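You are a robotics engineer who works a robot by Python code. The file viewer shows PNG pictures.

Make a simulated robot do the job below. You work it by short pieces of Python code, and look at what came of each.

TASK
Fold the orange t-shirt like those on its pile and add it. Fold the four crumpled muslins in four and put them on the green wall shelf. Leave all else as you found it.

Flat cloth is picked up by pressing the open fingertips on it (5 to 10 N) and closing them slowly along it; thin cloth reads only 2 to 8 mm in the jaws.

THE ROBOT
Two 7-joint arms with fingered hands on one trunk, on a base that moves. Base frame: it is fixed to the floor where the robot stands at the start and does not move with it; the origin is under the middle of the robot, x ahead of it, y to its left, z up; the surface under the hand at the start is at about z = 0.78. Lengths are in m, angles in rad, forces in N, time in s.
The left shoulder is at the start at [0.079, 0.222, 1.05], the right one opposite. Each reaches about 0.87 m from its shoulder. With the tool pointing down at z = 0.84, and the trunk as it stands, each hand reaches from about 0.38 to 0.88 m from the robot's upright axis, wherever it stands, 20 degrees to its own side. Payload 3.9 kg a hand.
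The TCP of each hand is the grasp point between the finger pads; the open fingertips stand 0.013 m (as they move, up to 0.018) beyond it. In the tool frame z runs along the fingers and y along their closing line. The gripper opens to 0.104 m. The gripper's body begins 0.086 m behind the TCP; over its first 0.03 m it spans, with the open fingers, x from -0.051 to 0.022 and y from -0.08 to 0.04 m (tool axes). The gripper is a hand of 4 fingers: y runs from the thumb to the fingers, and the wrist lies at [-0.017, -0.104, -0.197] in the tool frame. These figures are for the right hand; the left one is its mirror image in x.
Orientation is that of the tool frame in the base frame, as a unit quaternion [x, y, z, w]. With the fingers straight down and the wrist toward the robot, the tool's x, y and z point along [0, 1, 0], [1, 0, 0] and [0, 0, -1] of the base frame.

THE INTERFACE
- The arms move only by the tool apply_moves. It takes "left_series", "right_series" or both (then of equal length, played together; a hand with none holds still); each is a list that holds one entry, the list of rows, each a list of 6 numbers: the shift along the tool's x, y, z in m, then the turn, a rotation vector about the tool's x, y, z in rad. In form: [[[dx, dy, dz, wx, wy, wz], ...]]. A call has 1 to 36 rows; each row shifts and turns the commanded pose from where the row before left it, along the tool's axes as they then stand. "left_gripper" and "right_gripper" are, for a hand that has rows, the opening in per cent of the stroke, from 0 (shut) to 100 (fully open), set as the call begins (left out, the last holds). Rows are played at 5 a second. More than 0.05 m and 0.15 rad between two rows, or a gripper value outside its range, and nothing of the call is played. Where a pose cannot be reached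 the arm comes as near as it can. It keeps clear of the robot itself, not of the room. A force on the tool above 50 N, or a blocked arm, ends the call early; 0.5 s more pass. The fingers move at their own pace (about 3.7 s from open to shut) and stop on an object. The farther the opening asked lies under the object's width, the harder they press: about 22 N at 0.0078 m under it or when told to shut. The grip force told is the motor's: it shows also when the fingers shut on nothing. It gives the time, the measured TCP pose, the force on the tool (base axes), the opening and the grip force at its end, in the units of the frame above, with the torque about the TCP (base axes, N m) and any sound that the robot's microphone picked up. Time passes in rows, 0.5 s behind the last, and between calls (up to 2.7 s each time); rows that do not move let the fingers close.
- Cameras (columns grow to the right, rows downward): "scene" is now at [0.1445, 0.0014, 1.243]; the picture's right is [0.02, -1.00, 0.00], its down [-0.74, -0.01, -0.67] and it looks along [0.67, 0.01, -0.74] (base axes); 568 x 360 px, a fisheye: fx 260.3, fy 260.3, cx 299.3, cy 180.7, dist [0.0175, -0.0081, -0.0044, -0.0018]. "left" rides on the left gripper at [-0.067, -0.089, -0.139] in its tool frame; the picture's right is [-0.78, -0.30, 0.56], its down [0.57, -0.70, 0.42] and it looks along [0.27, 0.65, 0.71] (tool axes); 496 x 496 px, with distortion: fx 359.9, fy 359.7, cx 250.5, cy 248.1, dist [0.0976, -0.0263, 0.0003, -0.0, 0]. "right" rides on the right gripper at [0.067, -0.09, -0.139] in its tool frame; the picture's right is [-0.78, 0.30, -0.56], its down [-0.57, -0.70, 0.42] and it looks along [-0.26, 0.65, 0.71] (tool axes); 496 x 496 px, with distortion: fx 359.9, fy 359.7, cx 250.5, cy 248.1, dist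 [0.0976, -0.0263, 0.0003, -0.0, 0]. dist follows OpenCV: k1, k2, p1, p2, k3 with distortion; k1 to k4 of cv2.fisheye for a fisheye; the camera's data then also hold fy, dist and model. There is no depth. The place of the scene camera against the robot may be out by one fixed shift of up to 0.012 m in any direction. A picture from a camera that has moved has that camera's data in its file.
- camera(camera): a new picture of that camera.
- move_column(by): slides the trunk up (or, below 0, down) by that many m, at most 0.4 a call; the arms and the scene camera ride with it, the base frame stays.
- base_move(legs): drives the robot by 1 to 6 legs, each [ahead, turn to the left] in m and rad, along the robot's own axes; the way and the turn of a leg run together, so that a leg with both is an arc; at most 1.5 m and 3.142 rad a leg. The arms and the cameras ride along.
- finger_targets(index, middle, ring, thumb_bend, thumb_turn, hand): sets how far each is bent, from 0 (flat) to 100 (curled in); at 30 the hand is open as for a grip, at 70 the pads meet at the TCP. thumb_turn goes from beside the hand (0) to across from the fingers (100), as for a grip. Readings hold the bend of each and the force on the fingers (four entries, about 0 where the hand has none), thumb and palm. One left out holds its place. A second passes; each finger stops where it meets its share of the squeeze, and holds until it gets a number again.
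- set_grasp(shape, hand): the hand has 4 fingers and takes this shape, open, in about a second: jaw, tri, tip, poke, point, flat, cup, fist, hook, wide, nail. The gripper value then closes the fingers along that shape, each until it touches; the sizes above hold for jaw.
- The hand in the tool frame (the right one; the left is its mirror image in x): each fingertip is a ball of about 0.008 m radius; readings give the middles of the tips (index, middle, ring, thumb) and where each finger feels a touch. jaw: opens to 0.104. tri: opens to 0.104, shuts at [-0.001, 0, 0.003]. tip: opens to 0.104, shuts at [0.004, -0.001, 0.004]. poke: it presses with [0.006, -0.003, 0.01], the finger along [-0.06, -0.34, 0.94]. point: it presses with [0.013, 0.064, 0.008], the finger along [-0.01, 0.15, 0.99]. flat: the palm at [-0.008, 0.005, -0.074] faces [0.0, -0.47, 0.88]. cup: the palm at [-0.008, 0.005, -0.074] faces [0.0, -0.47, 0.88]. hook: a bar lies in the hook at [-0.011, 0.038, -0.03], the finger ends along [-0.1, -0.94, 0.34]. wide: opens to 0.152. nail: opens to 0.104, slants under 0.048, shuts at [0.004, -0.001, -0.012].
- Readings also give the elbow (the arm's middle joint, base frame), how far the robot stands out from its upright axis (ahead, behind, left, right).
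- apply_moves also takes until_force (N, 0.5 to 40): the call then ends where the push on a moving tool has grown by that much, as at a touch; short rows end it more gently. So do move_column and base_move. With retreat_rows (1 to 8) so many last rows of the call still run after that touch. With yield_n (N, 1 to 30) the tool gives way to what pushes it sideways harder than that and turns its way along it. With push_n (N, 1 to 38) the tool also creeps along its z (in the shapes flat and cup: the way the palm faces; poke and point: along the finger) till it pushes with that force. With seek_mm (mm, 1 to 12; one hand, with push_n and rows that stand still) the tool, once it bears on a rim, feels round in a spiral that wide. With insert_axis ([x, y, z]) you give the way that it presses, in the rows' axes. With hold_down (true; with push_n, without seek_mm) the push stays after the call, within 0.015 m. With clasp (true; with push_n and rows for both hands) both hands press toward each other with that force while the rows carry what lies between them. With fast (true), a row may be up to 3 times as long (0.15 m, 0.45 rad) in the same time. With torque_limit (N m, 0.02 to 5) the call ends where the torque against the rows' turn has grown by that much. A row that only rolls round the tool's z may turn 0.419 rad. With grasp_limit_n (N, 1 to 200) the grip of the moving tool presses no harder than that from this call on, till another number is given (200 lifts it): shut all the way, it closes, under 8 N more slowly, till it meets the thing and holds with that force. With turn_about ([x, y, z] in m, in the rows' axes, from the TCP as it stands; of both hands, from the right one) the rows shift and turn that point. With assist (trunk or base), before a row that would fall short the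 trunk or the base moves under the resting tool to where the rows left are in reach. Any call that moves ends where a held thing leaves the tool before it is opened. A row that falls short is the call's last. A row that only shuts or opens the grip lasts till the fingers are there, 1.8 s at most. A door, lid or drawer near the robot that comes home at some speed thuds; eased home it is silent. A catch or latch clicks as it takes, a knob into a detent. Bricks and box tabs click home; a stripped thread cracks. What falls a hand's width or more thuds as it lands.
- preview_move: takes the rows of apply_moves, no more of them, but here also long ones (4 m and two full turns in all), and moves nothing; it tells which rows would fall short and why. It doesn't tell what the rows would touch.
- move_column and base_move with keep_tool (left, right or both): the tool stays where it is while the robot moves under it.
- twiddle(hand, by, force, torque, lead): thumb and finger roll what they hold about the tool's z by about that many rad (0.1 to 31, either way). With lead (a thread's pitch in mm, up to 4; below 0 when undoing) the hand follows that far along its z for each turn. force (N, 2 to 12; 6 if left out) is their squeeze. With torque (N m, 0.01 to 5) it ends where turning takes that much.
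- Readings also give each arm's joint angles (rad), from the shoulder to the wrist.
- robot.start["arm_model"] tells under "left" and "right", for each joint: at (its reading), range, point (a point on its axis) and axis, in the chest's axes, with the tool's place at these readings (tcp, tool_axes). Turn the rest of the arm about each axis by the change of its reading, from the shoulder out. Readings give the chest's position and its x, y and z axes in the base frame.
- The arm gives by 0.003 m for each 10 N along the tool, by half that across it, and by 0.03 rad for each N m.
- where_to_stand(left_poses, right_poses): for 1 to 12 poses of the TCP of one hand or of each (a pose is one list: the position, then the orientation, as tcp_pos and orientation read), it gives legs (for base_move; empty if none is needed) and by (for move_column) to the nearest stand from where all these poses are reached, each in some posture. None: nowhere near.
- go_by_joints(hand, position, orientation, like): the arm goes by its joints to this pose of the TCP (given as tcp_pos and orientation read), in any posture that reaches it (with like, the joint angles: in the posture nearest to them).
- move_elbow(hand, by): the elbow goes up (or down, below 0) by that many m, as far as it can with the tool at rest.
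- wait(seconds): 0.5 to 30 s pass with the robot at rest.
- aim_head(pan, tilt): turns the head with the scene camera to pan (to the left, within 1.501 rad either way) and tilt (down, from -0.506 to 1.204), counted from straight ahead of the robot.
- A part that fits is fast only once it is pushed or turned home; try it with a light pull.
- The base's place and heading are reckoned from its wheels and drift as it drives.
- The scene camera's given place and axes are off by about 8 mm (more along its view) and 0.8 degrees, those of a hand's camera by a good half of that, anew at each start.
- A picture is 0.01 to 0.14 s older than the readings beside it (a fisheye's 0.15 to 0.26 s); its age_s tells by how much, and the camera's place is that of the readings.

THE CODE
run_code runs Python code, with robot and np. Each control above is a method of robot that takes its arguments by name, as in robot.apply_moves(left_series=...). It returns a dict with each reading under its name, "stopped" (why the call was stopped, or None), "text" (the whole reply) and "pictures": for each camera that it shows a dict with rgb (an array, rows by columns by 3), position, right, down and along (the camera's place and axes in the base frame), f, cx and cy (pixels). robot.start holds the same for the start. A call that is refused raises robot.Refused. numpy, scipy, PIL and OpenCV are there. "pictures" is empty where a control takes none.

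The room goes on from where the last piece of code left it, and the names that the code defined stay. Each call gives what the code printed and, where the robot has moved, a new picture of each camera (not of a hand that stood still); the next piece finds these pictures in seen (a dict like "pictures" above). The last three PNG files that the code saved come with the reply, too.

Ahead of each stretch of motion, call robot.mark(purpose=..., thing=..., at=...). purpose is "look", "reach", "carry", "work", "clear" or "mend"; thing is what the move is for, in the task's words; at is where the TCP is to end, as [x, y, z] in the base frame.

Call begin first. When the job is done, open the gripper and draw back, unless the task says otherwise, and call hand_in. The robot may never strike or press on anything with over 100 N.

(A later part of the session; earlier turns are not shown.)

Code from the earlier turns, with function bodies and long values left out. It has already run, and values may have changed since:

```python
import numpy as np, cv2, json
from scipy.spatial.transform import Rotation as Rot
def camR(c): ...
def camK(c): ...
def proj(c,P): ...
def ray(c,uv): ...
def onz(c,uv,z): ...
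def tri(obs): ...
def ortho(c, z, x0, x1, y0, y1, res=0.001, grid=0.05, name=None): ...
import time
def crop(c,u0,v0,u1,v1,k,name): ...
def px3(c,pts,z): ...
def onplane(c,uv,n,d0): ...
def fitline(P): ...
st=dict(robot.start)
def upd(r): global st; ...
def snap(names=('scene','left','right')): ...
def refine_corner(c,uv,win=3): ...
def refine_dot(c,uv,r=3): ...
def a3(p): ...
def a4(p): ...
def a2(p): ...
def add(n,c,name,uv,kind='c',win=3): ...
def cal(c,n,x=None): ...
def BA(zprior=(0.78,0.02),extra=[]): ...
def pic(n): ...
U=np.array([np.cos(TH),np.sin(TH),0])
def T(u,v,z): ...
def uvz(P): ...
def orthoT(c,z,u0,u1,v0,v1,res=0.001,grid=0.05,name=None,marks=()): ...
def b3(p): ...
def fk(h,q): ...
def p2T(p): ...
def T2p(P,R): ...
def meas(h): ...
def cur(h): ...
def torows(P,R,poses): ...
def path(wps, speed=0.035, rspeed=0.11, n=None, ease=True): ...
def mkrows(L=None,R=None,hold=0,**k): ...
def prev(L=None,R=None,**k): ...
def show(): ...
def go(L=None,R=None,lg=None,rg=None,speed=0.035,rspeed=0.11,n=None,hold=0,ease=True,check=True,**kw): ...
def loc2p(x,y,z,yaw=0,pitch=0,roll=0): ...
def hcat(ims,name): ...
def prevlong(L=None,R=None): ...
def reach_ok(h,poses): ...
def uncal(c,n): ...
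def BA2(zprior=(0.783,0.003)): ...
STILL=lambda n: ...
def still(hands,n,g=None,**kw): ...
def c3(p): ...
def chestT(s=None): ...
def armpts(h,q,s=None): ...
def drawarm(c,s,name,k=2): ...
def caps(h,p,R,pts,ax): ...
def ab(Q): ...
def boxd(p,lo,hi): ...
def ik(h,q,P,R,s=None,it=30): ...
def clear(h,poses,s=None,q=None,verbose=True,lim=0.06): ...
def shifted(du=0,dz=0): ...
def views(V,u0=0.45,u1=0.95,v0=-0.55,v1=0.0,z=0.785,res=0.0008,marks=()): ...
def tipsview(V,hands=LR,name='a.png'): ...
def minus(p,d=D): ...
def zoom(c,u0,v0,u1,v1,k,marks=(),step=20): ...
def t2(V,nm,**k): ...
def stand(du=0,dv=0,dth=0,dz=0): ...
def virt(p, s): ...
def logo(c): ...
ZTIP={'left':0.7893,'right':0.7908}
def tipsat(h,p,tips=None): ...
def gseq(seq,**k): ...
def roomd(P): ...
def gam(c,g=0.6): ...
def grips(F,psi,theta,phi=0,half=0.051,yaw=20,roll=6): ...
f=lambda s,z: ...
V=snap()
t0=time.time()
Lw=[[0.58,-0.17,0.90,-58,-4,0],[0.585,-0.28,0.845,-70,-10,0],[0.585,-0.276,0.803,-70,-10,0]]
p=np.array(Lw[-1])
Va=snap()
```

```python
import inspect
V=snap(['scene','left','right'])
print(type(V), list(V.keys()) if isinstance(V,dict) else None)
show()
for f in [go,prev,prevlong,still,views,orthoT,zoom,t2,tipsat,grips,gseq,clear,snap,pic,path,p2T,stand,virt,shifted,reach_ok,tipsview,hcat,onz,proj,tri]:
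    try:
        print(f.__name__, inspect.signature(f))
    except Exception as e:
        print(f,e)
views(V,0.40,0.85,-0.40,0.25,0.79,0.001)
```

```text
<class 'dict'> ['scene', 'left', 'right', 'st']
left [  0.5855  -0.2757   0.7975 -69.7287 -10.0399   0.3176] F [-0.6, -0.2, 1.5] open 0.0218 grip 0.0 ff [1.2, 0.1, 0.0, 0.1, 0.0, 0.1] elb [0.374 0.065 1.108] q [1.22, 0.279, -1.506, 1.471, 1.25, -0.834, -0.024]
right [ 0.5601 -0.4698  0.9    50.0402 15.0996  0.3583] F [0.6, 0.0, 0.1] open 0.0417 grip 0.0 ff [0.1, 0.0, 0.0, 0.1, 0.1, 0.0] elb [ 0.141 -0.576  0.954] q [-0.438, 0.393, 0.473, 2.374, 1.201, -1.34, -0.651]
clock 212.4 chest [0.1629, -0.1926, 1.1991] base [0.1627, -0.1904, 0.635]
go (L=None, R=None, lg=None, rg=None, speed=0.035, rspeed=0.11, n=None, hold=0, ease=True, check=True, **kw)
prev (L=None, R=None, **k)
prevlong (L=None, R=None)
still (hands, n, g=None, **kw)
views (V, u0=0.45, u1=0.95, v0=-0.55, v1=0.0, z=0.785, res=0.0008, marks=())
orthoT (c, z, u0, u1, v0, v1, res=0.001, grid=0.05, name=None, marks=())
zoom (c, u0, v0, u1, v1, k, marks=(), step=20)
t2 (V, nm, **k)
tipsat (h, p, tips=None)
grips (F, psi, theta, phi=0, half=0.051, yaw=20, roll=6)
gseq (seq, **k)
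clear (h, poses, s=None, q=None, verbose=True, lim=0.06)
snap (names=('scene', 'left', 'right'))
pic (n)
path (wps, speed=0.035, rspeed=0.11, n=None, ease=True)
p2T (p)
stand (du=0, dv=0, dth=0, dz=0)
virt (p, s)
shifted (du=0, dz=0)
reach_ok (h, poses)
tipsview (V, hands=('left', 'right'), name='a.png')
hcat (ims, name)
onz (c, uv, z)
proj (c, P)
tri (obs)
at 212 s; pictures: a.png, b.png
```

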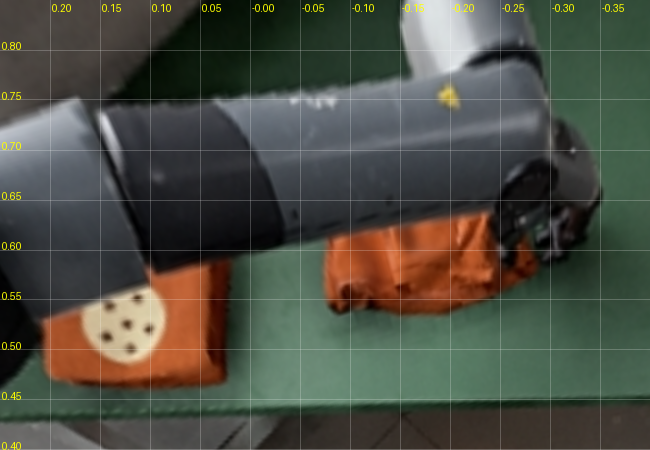

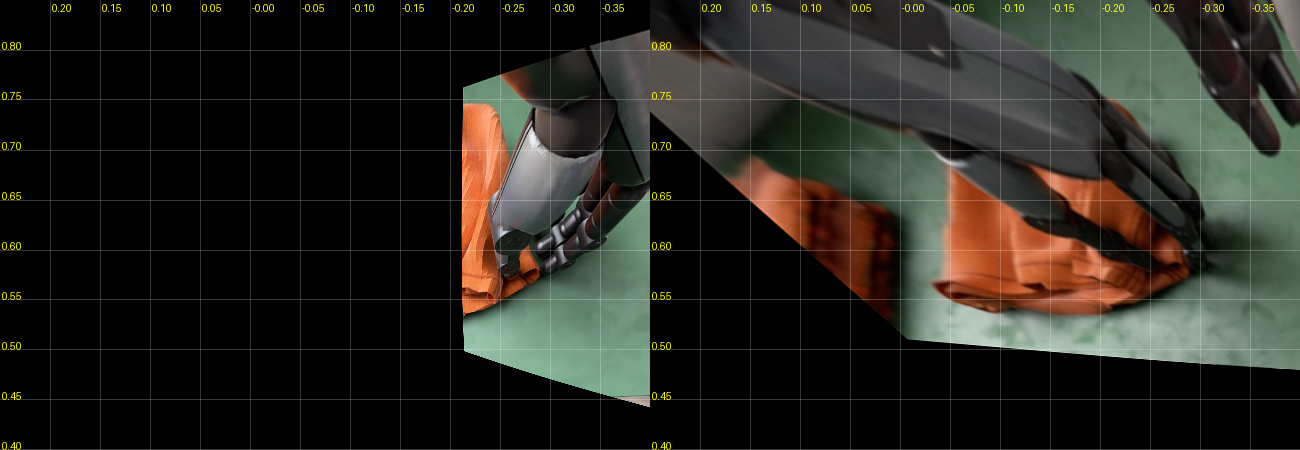

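```python
from PIL import Image
hcat([Image.fromarray(V['left']['rgb']).resize((744,744)),Image.fromarray(V['right']['rgb']).resize((744,744))],'a.png')
Image.fromarray(V['scene']['rgb']).resize((1136,720)).save('b.png')
```

```text
at 212 s; pictures: a.png, b.png
```

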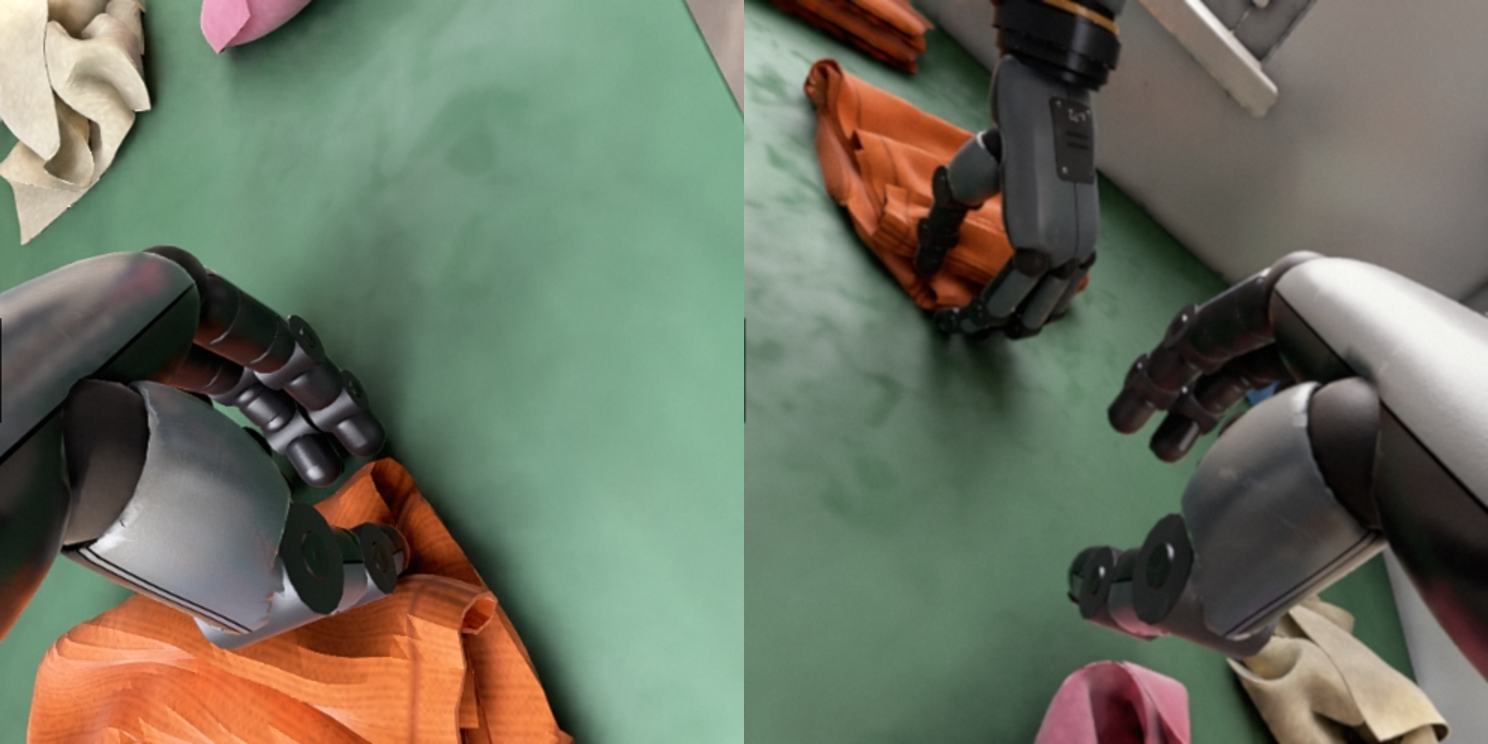

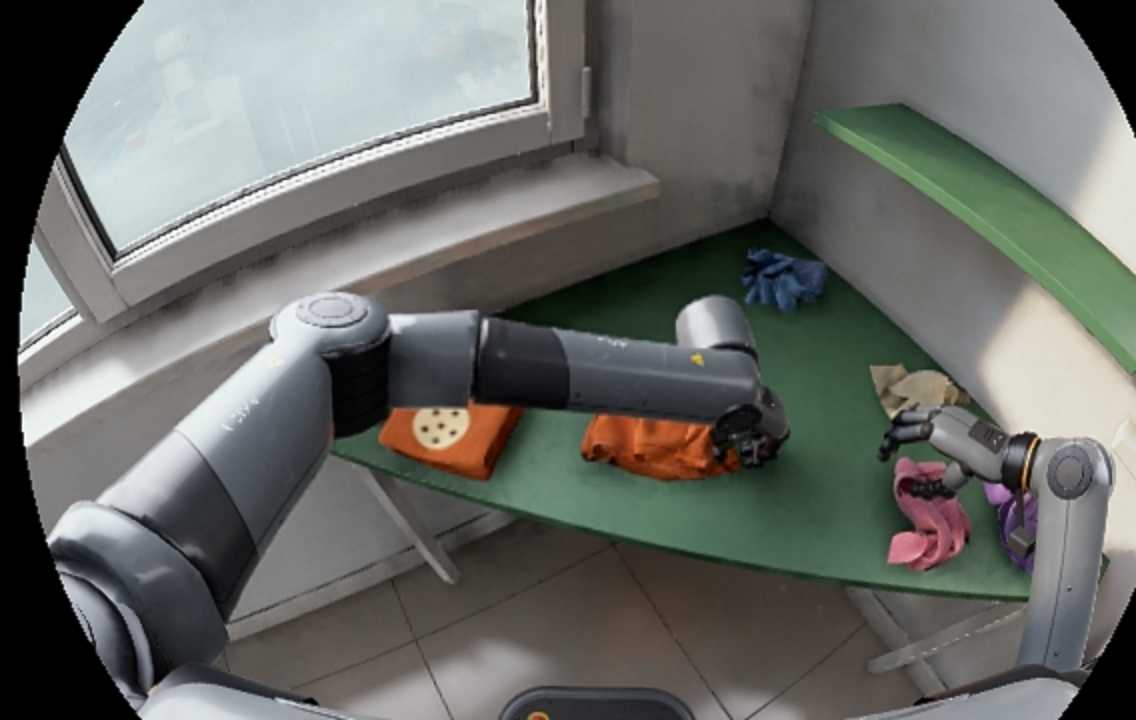

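```python
robot.mark(purpose='mend',thing='orange t-shirt',at=list(T(0.575,-0.23,0.825)))
r=go(L=[[0.5855,-0.2757,0.7945,-70,-10,0]],lg=0,n=4,ease=False,hold=2)
show()
r=go(L=[[0.583,-0.270,0.812,-70,5,0]],n=4)
show()
V=snap()
hcat([Image.fromarray(V['left']['rgb']).resize((744,744)),zoom(V['right'],20,20,280,280,2.86)],'a.png')
```

```text
left [  0.5859  -0.2752   0.7952 -70.3543 -10.0995  -0.2089] F [-0.3, 0.1, 1.5] open 0.0 grip 21.7 ff [0.0, 0.1, 0.0, 0.0, 0.1, 0.0] elb [0.375 0.064 1.107] q [1.218, 0.272, -1.503, 1.456, 1.271, -0.836, -0.051]
right [ 0.56   -0.4697  0.9001 50.0402 15.0996  0.3583] F [0.2, 0.0, 0.1] open 0.0417 grip 0.1 ff [0.0, 0.1, 0.1, 0.1, 0.1, 0.0] elb [ 0.141 -0.576  0.954] q [-0.438, 0.393, 0.473, 2.374, 1.201, -1.34, -0.651]
clock 214.0 chest [0.1627, -0.1925, 1.1991] base [0.1627, -0.1904, 0.635]
left [  0.5824  -0.2697   0.8115 -69.6281   5.1904   0.1394] F [-0.2, 0.1, 0.1] open 0.0 grip 21.9 ff [0.0, 0.0, 0.0, 0.0, 0.0, 0.0] elb [0.347 0.118 1.092] q [1.103, 0.454, -1.461, 1.644, 1.197, -0.599, -0.073]
right [ 0.5603 -0.4697  0.8999 50.0402 15.0996  0.3583] F [0.4, 0.1, 0.0] open 0.0417 grip 0.2 ff [0.1, 0.0, 0.1, 0.0, 0.0, 0.1] elb [ 0.141 -0.576  0.955] q [-0.438, 0.393, 0.473, 2.372, 1.201, -1.339, -0.651]
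clock 215.2 chest [0.1629, -0.1926, 1.1996] base [0.1627, -0.1904, 0.635]
at 215 s; pictures: scene, left, a.png
```

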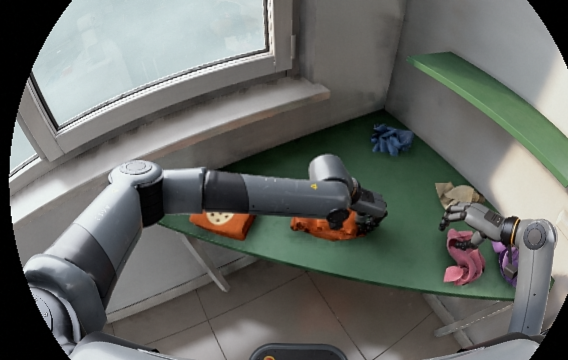

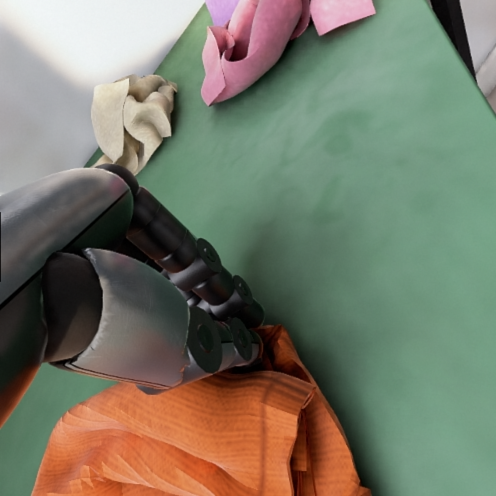

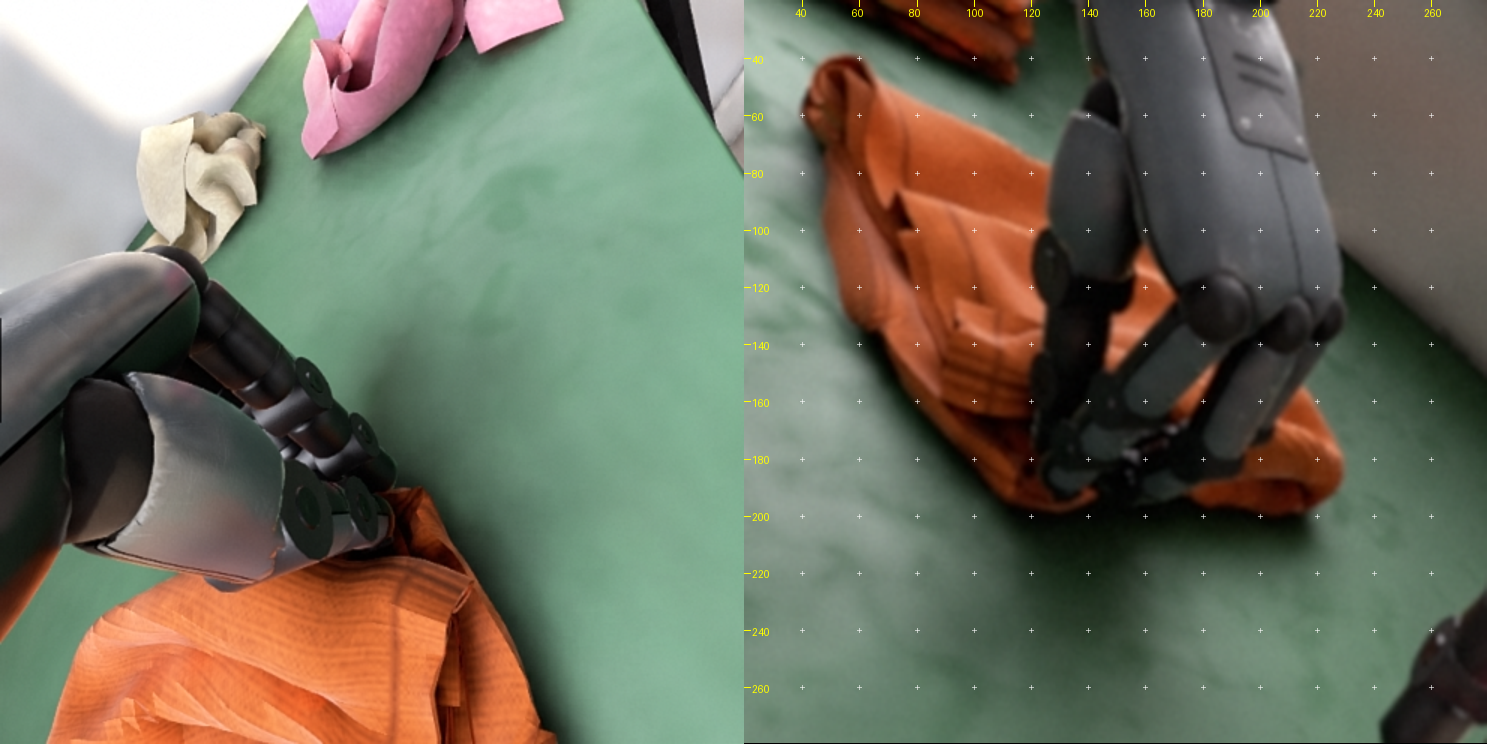

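```python
W1=[[0.581,-0.256,0.826,-70,22,0],[0.578,-0.238,0.824,-70,35,0],[0.576,-0.226,0.815,-70,42,0]]
out=prev(L=W1); clear('left',out['left'])
```

```text
8 rows: ['every row is in reach']
left ikerr 0.000 {'table': (0.028, 'wrist', 7)}
at 215 s; pictures: scene
```

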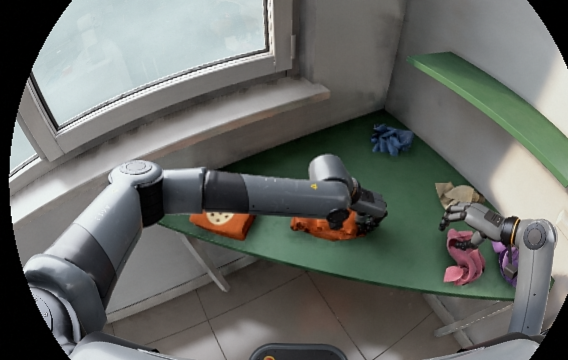

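```python
W1=[[0.581,-0.256,0.826,-70,18,0],[0.578,-0.238,0.824,-70,27,0],[0.576,-0.224,0.814,-70,32,0]]
r=go(L=W1); show()
V=snap()
hcat([Image.fromarray(V['left']['rgb']).resize((744,744)),zoom(V['right'],20,20,280,280,2.86)],'a.png')
```

```text
left [  0.5764  -0.2247   0.8146 -70.4797  31.7765   0.0097] F [0.3, -0.2, 1.0] open 0.0 grip 22.3 ff [0.1, 0.0, 0.0, 0.1, 0.0, 0.0] elb [0.268 0.173 1.039] q [0.763, 0.635, -1.159, 1.688, 1.899, -0.428, -1.04]
right [ 0.5603 -0.4698  0.9    50.0402 15.0996  0.3583] F [0.4, -0.1, 0.0] open 0.0417 grip 0.1 ff [0.0, 0.0, 0.1, 0.1, 0.0, 0.0] elb [ 0.141 -0.576  0.955] q [-0.438, 0.393, 0.473, 2.372, 1.201, -1.339, -0.651]
clock 217.2 chest [0.1631, -0.1927, 1.1997] base [0.1627, -0.1904, 0.635]
at 217 s; pictures: scene, left, a.png
```

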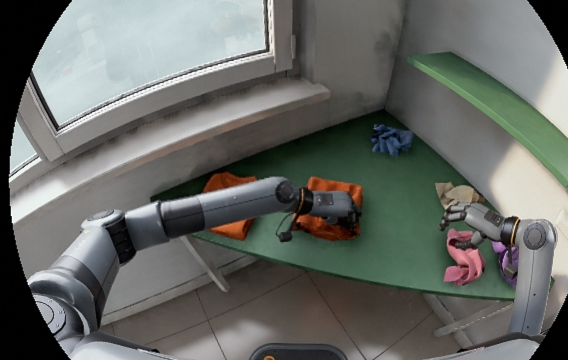

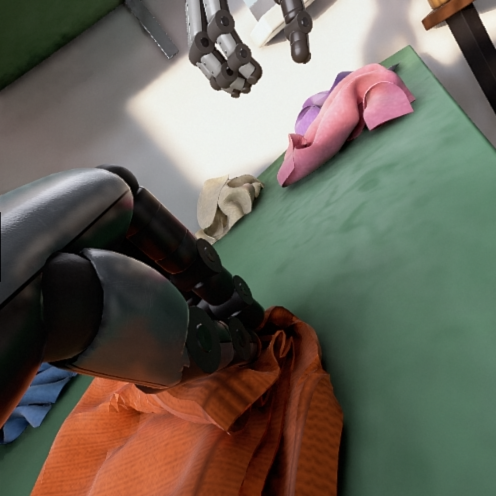

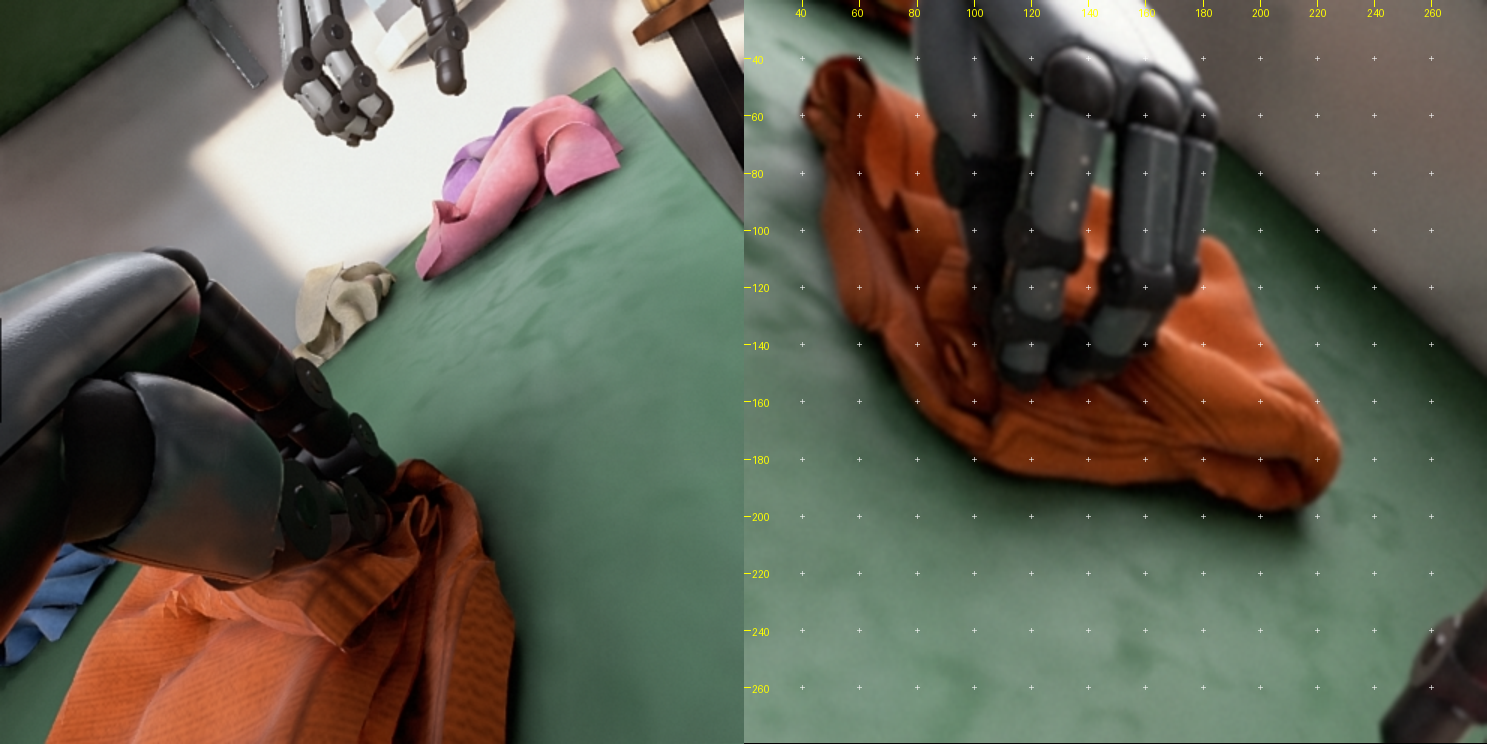

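```python
r=go(L=[[0.576,-0.224,0.801,-70,30,0]],n=3,ease=False,until_force=5); show()
robot.mark(purpose='clear',thing='orange t-shirt',at=list(T(0.60,-0.10,0.90)))
c=cur('left')
r=go(L=[[c[0],c[1]+0.001,c[2]+0.010,-70,29,0]],lg=16,n=3,ease=False)
W1=[[0.578,-0.222,0.845,-66,24,0],[0.60,-0.13,0.90,-40,15,0]]
r=go(L=W1); show()
V=snap()
views(V,0.42,0.85,-0.36,0.05,0.795,0.0006)
```

```text
STOPPED: stopped in row 3 (left hand): the force on the tool changed by as much as was asked; the commanded pose now lies on the row's line, as far along as the tool got
left [  0.5762  -0.2241   0.8076 -70.2816  30.7161   0.2107] F [0.2, -0.2, 3.3] open 0.0 grip 21.8 ff [0.0, 0.1, 0.0, 0.0, 0.0, 0.0] elb [0.271 0.172 1.04 ] q [0.771, 0.634, -1.183, 1.684, 1.868, -0.41, -1.009]
right [ 0.5598 -0.4697  0.9    50.0402 15.0996  0.3583] F [0.4, 0.0, -0.1] open 0.0417 grip 0.1 ff [0.0, 0.0, 0.1, 0.0, 0.0, 0.0] elb [ 0.141 -0.576  0.955] q [-0.438, 0.393, 0.473, 2.372, 1.201, -1.339, -0.651]
clock 218.4 chest [0.1626, -0.1928, 1.1996] base [0.1627, -0.1904, 0.635]
left [  0.6001  -0.1306   0.9007 -40.267   14.9293   0.0266] F [0.1, 0.3, 0.3] open 0.0168 grip 0.0 ff [0.0, 0.1, 0.0, 0.0, 0.0, 0.0] elb [0.241 0.221 1.076] q [0.773, 0.866, -1.141, 2.047, 0.665, -0.663, 0.49]
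right [ 0.5602 -0.4695  0.9    50.0432 14.9876  0.3385] F [0.3, -0.1, 0.2] open 0.0417 grip 0.0 ff [0.0, 0.0, 0.0, 0.0, 0.1, 0.1] elb [ 0.141 -0.576  0.955] q [-0.438, 0.393, 0.471, 2.372, 1.201, -1.339, -0.653]
clock 221.6 chest [0.1629, -0.1925, 1.1999] base [0.1627, -0.1904, 0.635]
at 222 s; pictures: scene, left, a.png, b.png
```

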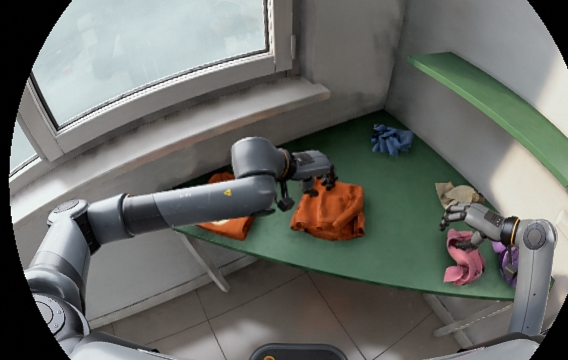

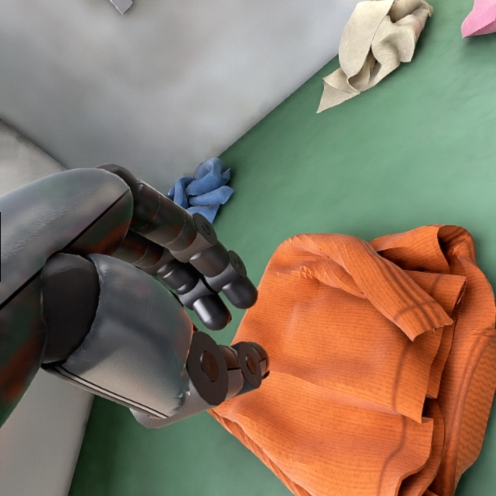

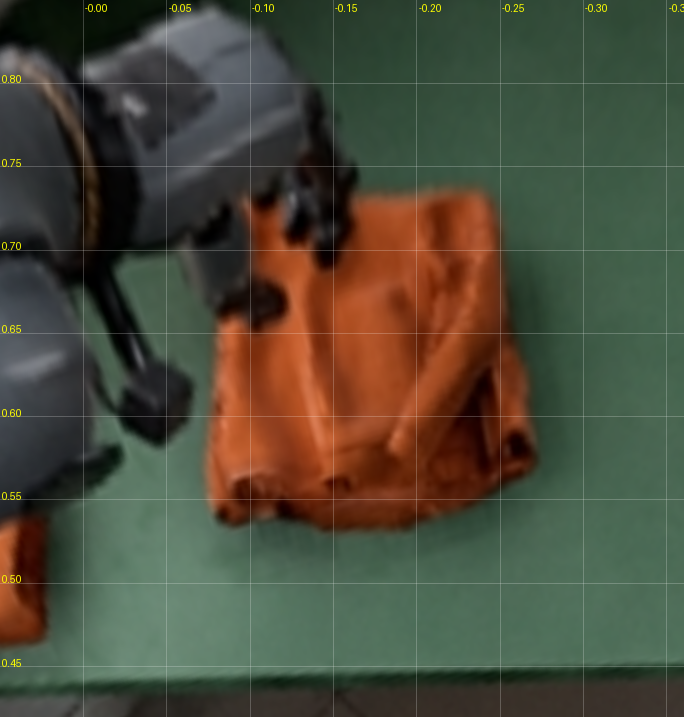

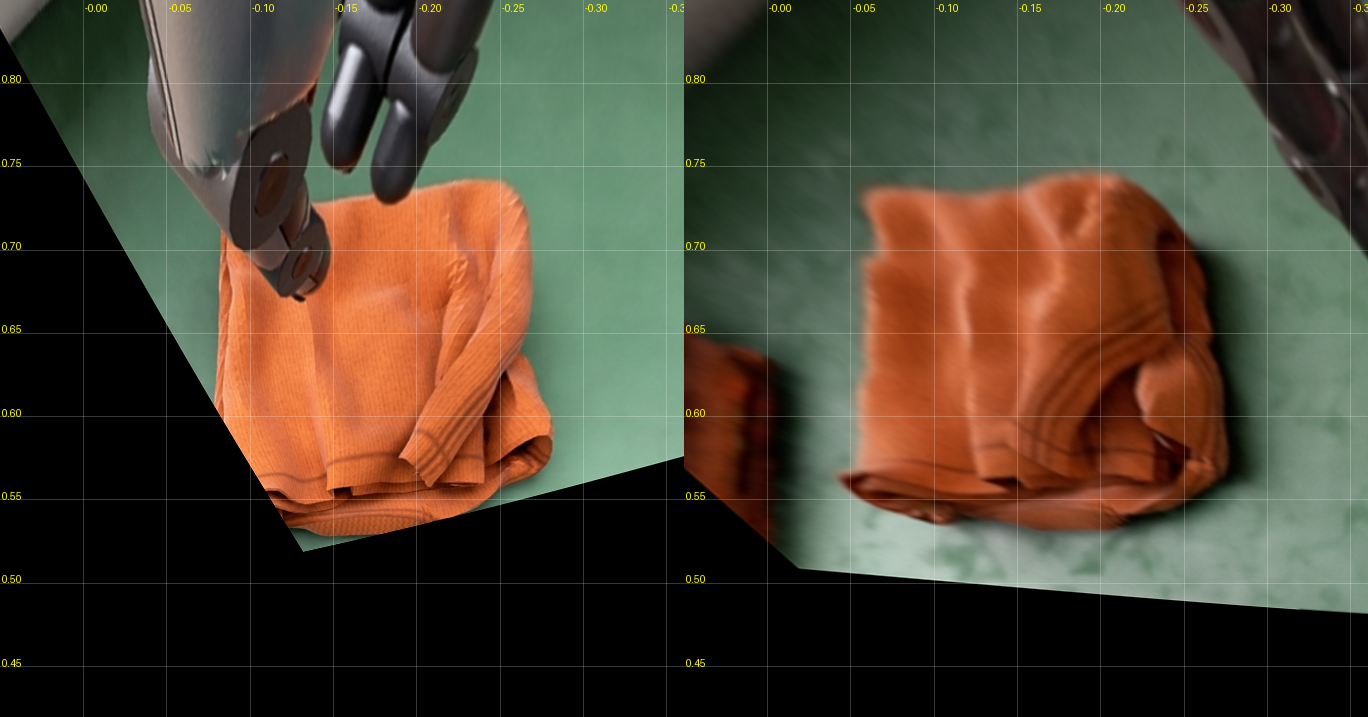

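```python
hcat([zoom(V['left'],200,200,496,496,2.6),zoom(V['right'],20,20,260,230,3.4)],'a.png')
zoom(V['scene'],270,160,390,260,8).save('b.png')
```

```text
at 222 s; pictures: a.png, b.png
```

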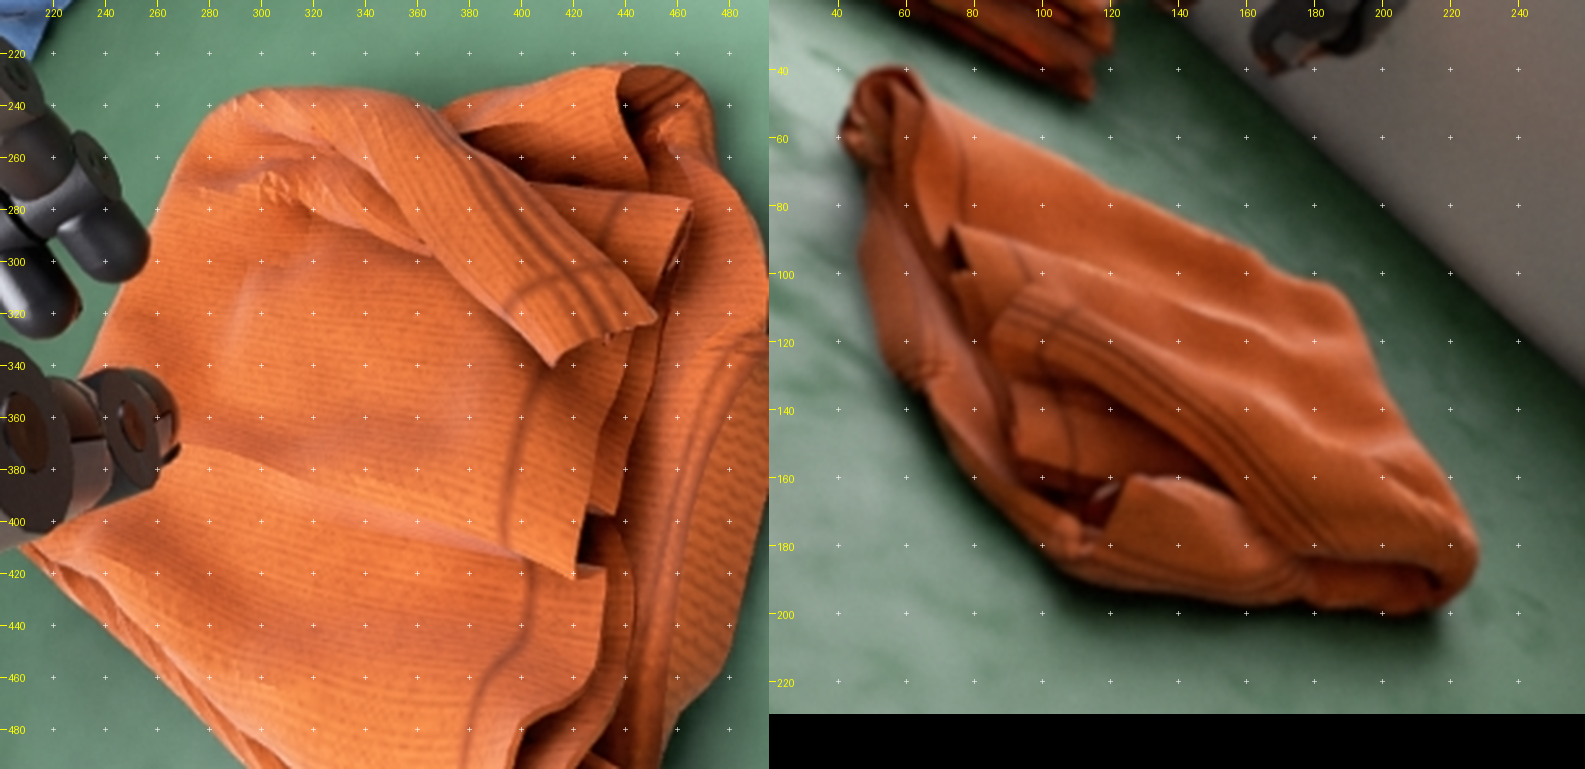

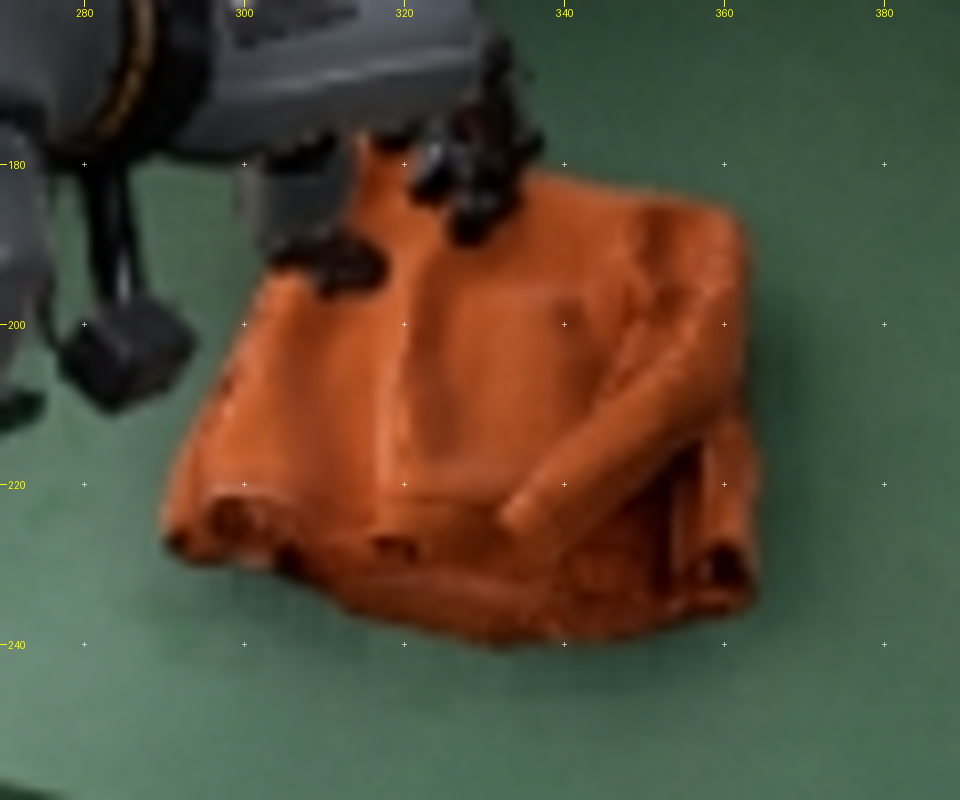

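```python
a1=t2(V,'raised corner A',left=(412,340),scene=(332,224))
a1=t2(V,'raised corner A',left=(412,340),right=(88,112))
a2=t2(V,'raised corner B',left=(452,322),right=(86,131))
a2=t2(V,'raised corner B',left=(452,322),scene=(337,228))
b=t2(V,'hem corner low',left=(465,278),right=(92,153))
b=t2(V,'pleat',left=(421,421),right=(73,86))
b=t2(V,'pleat',left=(421,421),scene=(317,226))
b=t2(V,'ear',left=(440,228),right=(128,161))
b=t2(V,'ear',left=(440,228),scene=(359,226))
for z in (0.79,0.80,0.81,0.82):
    print(z,[np.round(uvz(onz(V['left'],p,z)),3)[:2] for p in [(412,340),(452,322),(465,278),(421,421),(440,228),(472,240)]])
```

```text
raised corner A [ 0.5675 -0.1829  0.8146] [[np.float64(-2.9), np.float64(-1.8)], [np.float64(-0.3), np.float64(0.6)]]
raised corner A [ 0.5657 -0.1841  0.8076] [[np.float64(5.8), np.float64(3.0)], [np.float64(3.6), np.float64(-0.0)]]
raised corner B [ 0.5581 -0.2059  0.7989] [[np.float64(-2.2), np.float64(-1.0)], [np.float64(-1.4), np.float64(0.0)]]
raised corner B [ 0.5504 -0.1968  0.8242] [[np.float64(-8.7), np.float64(-6.1)], [np.float64(-1.0), np.float64(1.6)]]
hem corner low [ 0.5587 -0.2363  0.7992] [[np.float64(-0.2), np.float64(-0.0)], [np.float64(-0.1), np.float64(0.0)]]
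pleat [ 0.5544 -0.1457  0.8038] [[np.float64(-4.0), np.float64(-2.5)], [np.float64(-2.2), np.float64(-0.1)]]
pleat [ 0.5525 -0.1459  0.81  ] [[np.float64(-4.7), np.float64(-5.4)], [np.float64(-0.7), np.float64(0.9)]]
ear [ 0.5765 -0.2605  0.8189] [[np.float64(-3.1), np.float64(-1.2)], [np.float64(-2.2), np.float64(0.3)]]
ear [ 0.5693 -0.2508  0.8317] [[np.float64(-3.8), np.float64(-1.4)], [np.float64(-0.3), np.float64(0.8)]]
0.79 [array([[ 0.579, -0.191,  0.79 ]]), array([[ 0.561, -0.21 ,  0.79 ]]), array([[ 0.563, -0.242,  0.79 ]]), array([[ 0.558, -0.148,  0.79 ]]), array([[ 0.591, -0.282,  0.79 ]]), array([[ 0.568, -0.272,  0.79 ]])]
0.8 [array([[ 0.573, -0.188,  0.8  ]]), array([[ 0.556, -0.205,  0.8  ]]), array([[ 0.558, -0.236,  0.8  ]]), array([[ 0.554, -0.146,  0.8  ]]), array([[ 0.585, -0.274,  0.8  ]]), array([[ 0.563, -0.265,  0.8  ]])]
0.81 [array([[ 0.568, -0.184,  0.81 ]]), array([[ 0.552, -0.201,  0.81 ]]), array([[ 0.554, -0.23 ,  0.81 ]]), array([[ 0.55 , -0.144,  0.81 ]]), array([[ 0.579, -0.266,  0.81 ]]), array([[ 0.558, -0.258,  0.81 ]])]
0.82 [array([[ 0.563, -0.18 ,  0.82 ]]), array([[ 0.547, -0.196,  0.82 ]]), array([[ 0.549, -0.224,  0.82 ]]), array([[ 0.545, -0.143,  0.82 ]]), array([[ 0.574, -0.259,  0.82 ]]), array([[ 0.553, -0.25 ,  0.82 ]])]
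at 222 s; pictures: none, as the robot has not moved
```

```python
print(uvz(np.array([st['base position'][0],st['base position'][1],0])) if 'base position' in st else [k for k in st if 'base' in k])
def test_stand(s,Ls,Rs):
    a={'left_series':[torows(*meas('left'),[virt(p,s) for p in Ls])],'right_series':[torows(*meas('right'),[virt(p,s) for p in Rs])]}
    try:
        t=robot.preview_move(**a)['text']
    except Exception as e: return str(e)
    return [l for l in t.split('\n') if 'fingertips' not in l]
for du,dz in [(-0.07,0),(-0.09,0),(-0.07,-0.1),(-0.09,-0.1)]:
    s=stand(du=du*np.cos(0.275),dv=du*np.sin(0.275),dz=dz)
    print('stand',du,dz)
    for th in (55,70):
        seq=[((0.64,-0.167,0.81),0,0),((0.50,-0.167,0.81),0,0),((0.40,-0.167,0.84),0,th*0.7),((0.425,-0.167,0.787),0,th),((0.50,-0.167,1.0),0,40)]
        Ls,Rs=gseq(seq,half=0.06)
        print(th,test_stand(s,Ls,Rs))
```

```text
[]
stand -0.07 0
55 ['every row is in reach']
70 ['every row is in reach']
stand -0.09 0
55 ['every row is in reach']
70 ['every row is in reach']
stand -0.07 -0.1
55 ["right hand would fall short: row 5 (row 5: the arm would meet the robot's body; short by 0.055 m and 0.07 rad; the last pose is in reach with the trunk moved by 0.05 m; with assist the robot looks for a place from which the rows are in reach)"]
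70 ["right hand would fall short: row 3, 5 (row 3: the arm would meet the robot's body; short by 0.004 m and 0.035 rad; the last pose is in reach with the trunk moved by 0.05 m; with assist the robot looks for a place from which the rows are in reach)"]
stand -0.09 -0.1
55 ['every row is in reach']
70 ['every row is in reach']
at 222 s; pictures: scene
```

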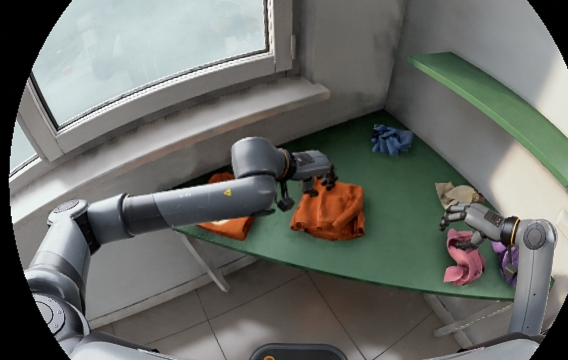

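```python
s=stand(du=-0.08*np.cos(0.275),dv=-0.08*np.sin(0.275))
def gp(F,psi,th,half=0.06,yaw=20,rl=-6,rr=6):
    g=grips(F,psi,th,0,half=half,yaw=yaw,roll=6)
    return g
for thend,lean in [(20,0),(10,0),(0,0),(0,15),(-10,20),(-20,25)]:
    seq=[((0.425,-0.167,0.787),0,60),((0.50,-0.167,1.0),0,35),((0.46,0.108,1.0),0,30),((0.53,0.108,0.92),0,(30+thend)/2),((0.605,0.108,0.845),0,thend)]
    Ls,Rs=gseq(seq,half=0.06)
    Ls=[np.array(p) for p in Ls];Rs=[np.array(p) for p in Rs]
    for k,f in((-2,0.5),(-1,1)):
        for S in (Ls,Rs):
            P,R=p2T(S[k]); R=Rot.from_rotvec(U*np.radians(lean*f)).as_matrix()@R; S[k]=T2p(P,R)
    print(thend,lean,np.round(Ls[-1],2),test_stand(s,Ls,Rs))
    clear('left',Ls,s=s);clear('right',Rs,s=s)
```

```text
20 0 [  0.6    0.17   0.84 -21.17  18.75   1.1 ] ["right hand would fall short: row 2 (row 2: the arm would meet the robot's body; short by 0.189 m and 0.367 rad; the last pose is in reach with the trunk moved by 0.05 m; with assist the robot looks for a place from which the rows are in reach)"]
left ikerr 0.000 {'leftwall': (0.041, 'finger', 4), 'lsill': (0.009, 'knuckle', 4)}
right ikerr 0.000 {}
10 0 [  0.6    0.17   0.84 -20.28   9.39  -2.55] ["right hand would fall short: row 2 (row 2: the arm would meet the robot's body; short by 0.189 m and 0.367 rad; the last pose is in reach with the trunk moved by 0.05 m; with assist the robot looks for a place from which the rows are in reach)"]
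left ikerr 0.000 {'leftwall': (0.034, 'finger', 4), 'lsill': (-0.003, 'knuckle', 4)}
right ikerr 0.000 {}
0 0 [  0.6    0.17   0.84 -20.    -0.    -6.  ] ["right hand would fall short: row 2, 5 (row 2: the arm would meet the robot's body; short by 0.189 m and 0.367 rad; the last pose is in reach with the trunk moved by -0.15 m; with assist the robot looks for a place from which the rows are in reach)"]
left ikerr 0.000 {'leftwall': (0.023, 'knuckle', 4), 'lsill': (-0.015, 'knuckle', 4)}
right ikerr 0.000 {}
0 15 [  0.6    0.17   0.84 -19.37  -5.08   8.13] ["right hand would fall short: row 2, 5 (row 2: the arm would meet the robot's body; short by 0.189 m and 0.367 rad; the last pose is in reach with the trunk moved by -0.15 m; with assist the robot looks for a place from which the rows are in reach)"]
left ikerr 0.000 {'leftwall': (0.037, 'finger', 4), 'lsill': (0.003, 'knuckle', 4)}
right ikerr 0.000 {}
-10 20 [  0.6    0.17   0.84 -16.01 -15.68  10.01] ["right hand would fall short: row 2, 4, 5 (row 2: the arm would meet the robot's body; short by 0.189 m and 0.367 rad; the last pose is in reach with the trunk moved by -0.1 m; with assist the robot looks for a place from which the rows are in reach)"]
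left ikerr 0.000 {'leftwall': (0.033, 'finger', 4), 'lsill': (-0.003, 'knuckle', 4)}
right ikerr 0.000 {}
-20 25 [  0.6    0.17   0.84 -11.16 -25.84  12.87] ["right hand would fall short: row 2, 4, 5 (row 2: the arm would meet the robot's body; short by 0.189 m and 0.367 rad; the last pose is in reach with the trunk moved by -0.05 m; with assist the robot looks for a place from which the rows are in reach)"]
left ikerr 0.000 {'leftwall': (0.027, 'knuckle', 4), 'lsill': (-0.004, 'knuckle', 4)}
right ikerr 0.000 {}
at 222 s; pictures: scene
```

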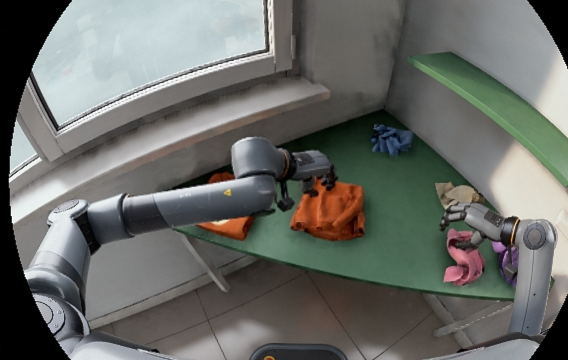

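```python
robot.mark(purpose='reach',thing='orange t-shirt',at=list(T(0.64,-0.112,0.805)))
r=upd(robot.base_move(legs=[[-0.07,0]])); print(r['text'][:300]); show()
Lp=[0.640,-0.112,0.825,-20,0,-3]; Rp=[0.635,-0.222,0.832,20,0,3]
out=prev(L=[[0.60,-0.115,0.875,-25,5,-2],Lp],R=[[0.60,-0.27,0.885,25,5,2],Rp])
clear('left',out['left']);clear('right',out['right'])
V=snap()
views(V,0.40,0.85,-0.36,0.05,0.795,0.0006)
```

```text
clock: 223.2
left_tcp_pos: [0.5519, 0.0479, 0.8997]
left_orientation: [0.81, 0.572, 0.074, 0.105]
left_ft_force: [0.2, 0.4, 0.1]
left_torque: [-0.04, 0.03, -0.03]
left_opening: 0.0168
left_gripper_force: 0.1
left_shape: jaw
left_bend: [63.0, 64.0, 64.0, 63.0, 100.0]
left_finger forces: [0.0, 0.1, 0.
left [  0.5334  -0.1496   0.8997 -40.1672  14.7624  -0.0142] F [0.2, 0.4, 0.1] open 0.0168 grip 0.1 ff [0.0, 0.1, 0.0, 0.1, 0.0, 0.0] elb [0.172 0.202 1.076] q [0.775, 0.864, -1.143, 2.047, 0.665, -0.665, 0.489]
right [ 0.4941 -0.4885  0.8991 50.1788 14.9758  0.3204] F [0.5, 0.4, -0.1] open 0.0417 grip 0.0 ff [0.0, 0.0, 0.0, 0.1, 0.0, 0.1] elb [ 0.074 -0.595  0.955] q [-0.438, 0.391, 0.471, 2.372, 1.201, -1.339, -0.653]
clock 223.2 chest [0.108, -0.2336, 1.1998] base [0.1064, -0.2355, 0.636]
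12 rows: ['every row is in reach']
left ikerr 0.000 {}
right ikerr 0.000 {}
at 223 s; pictures: scene, right, left, a.png, b.png
```

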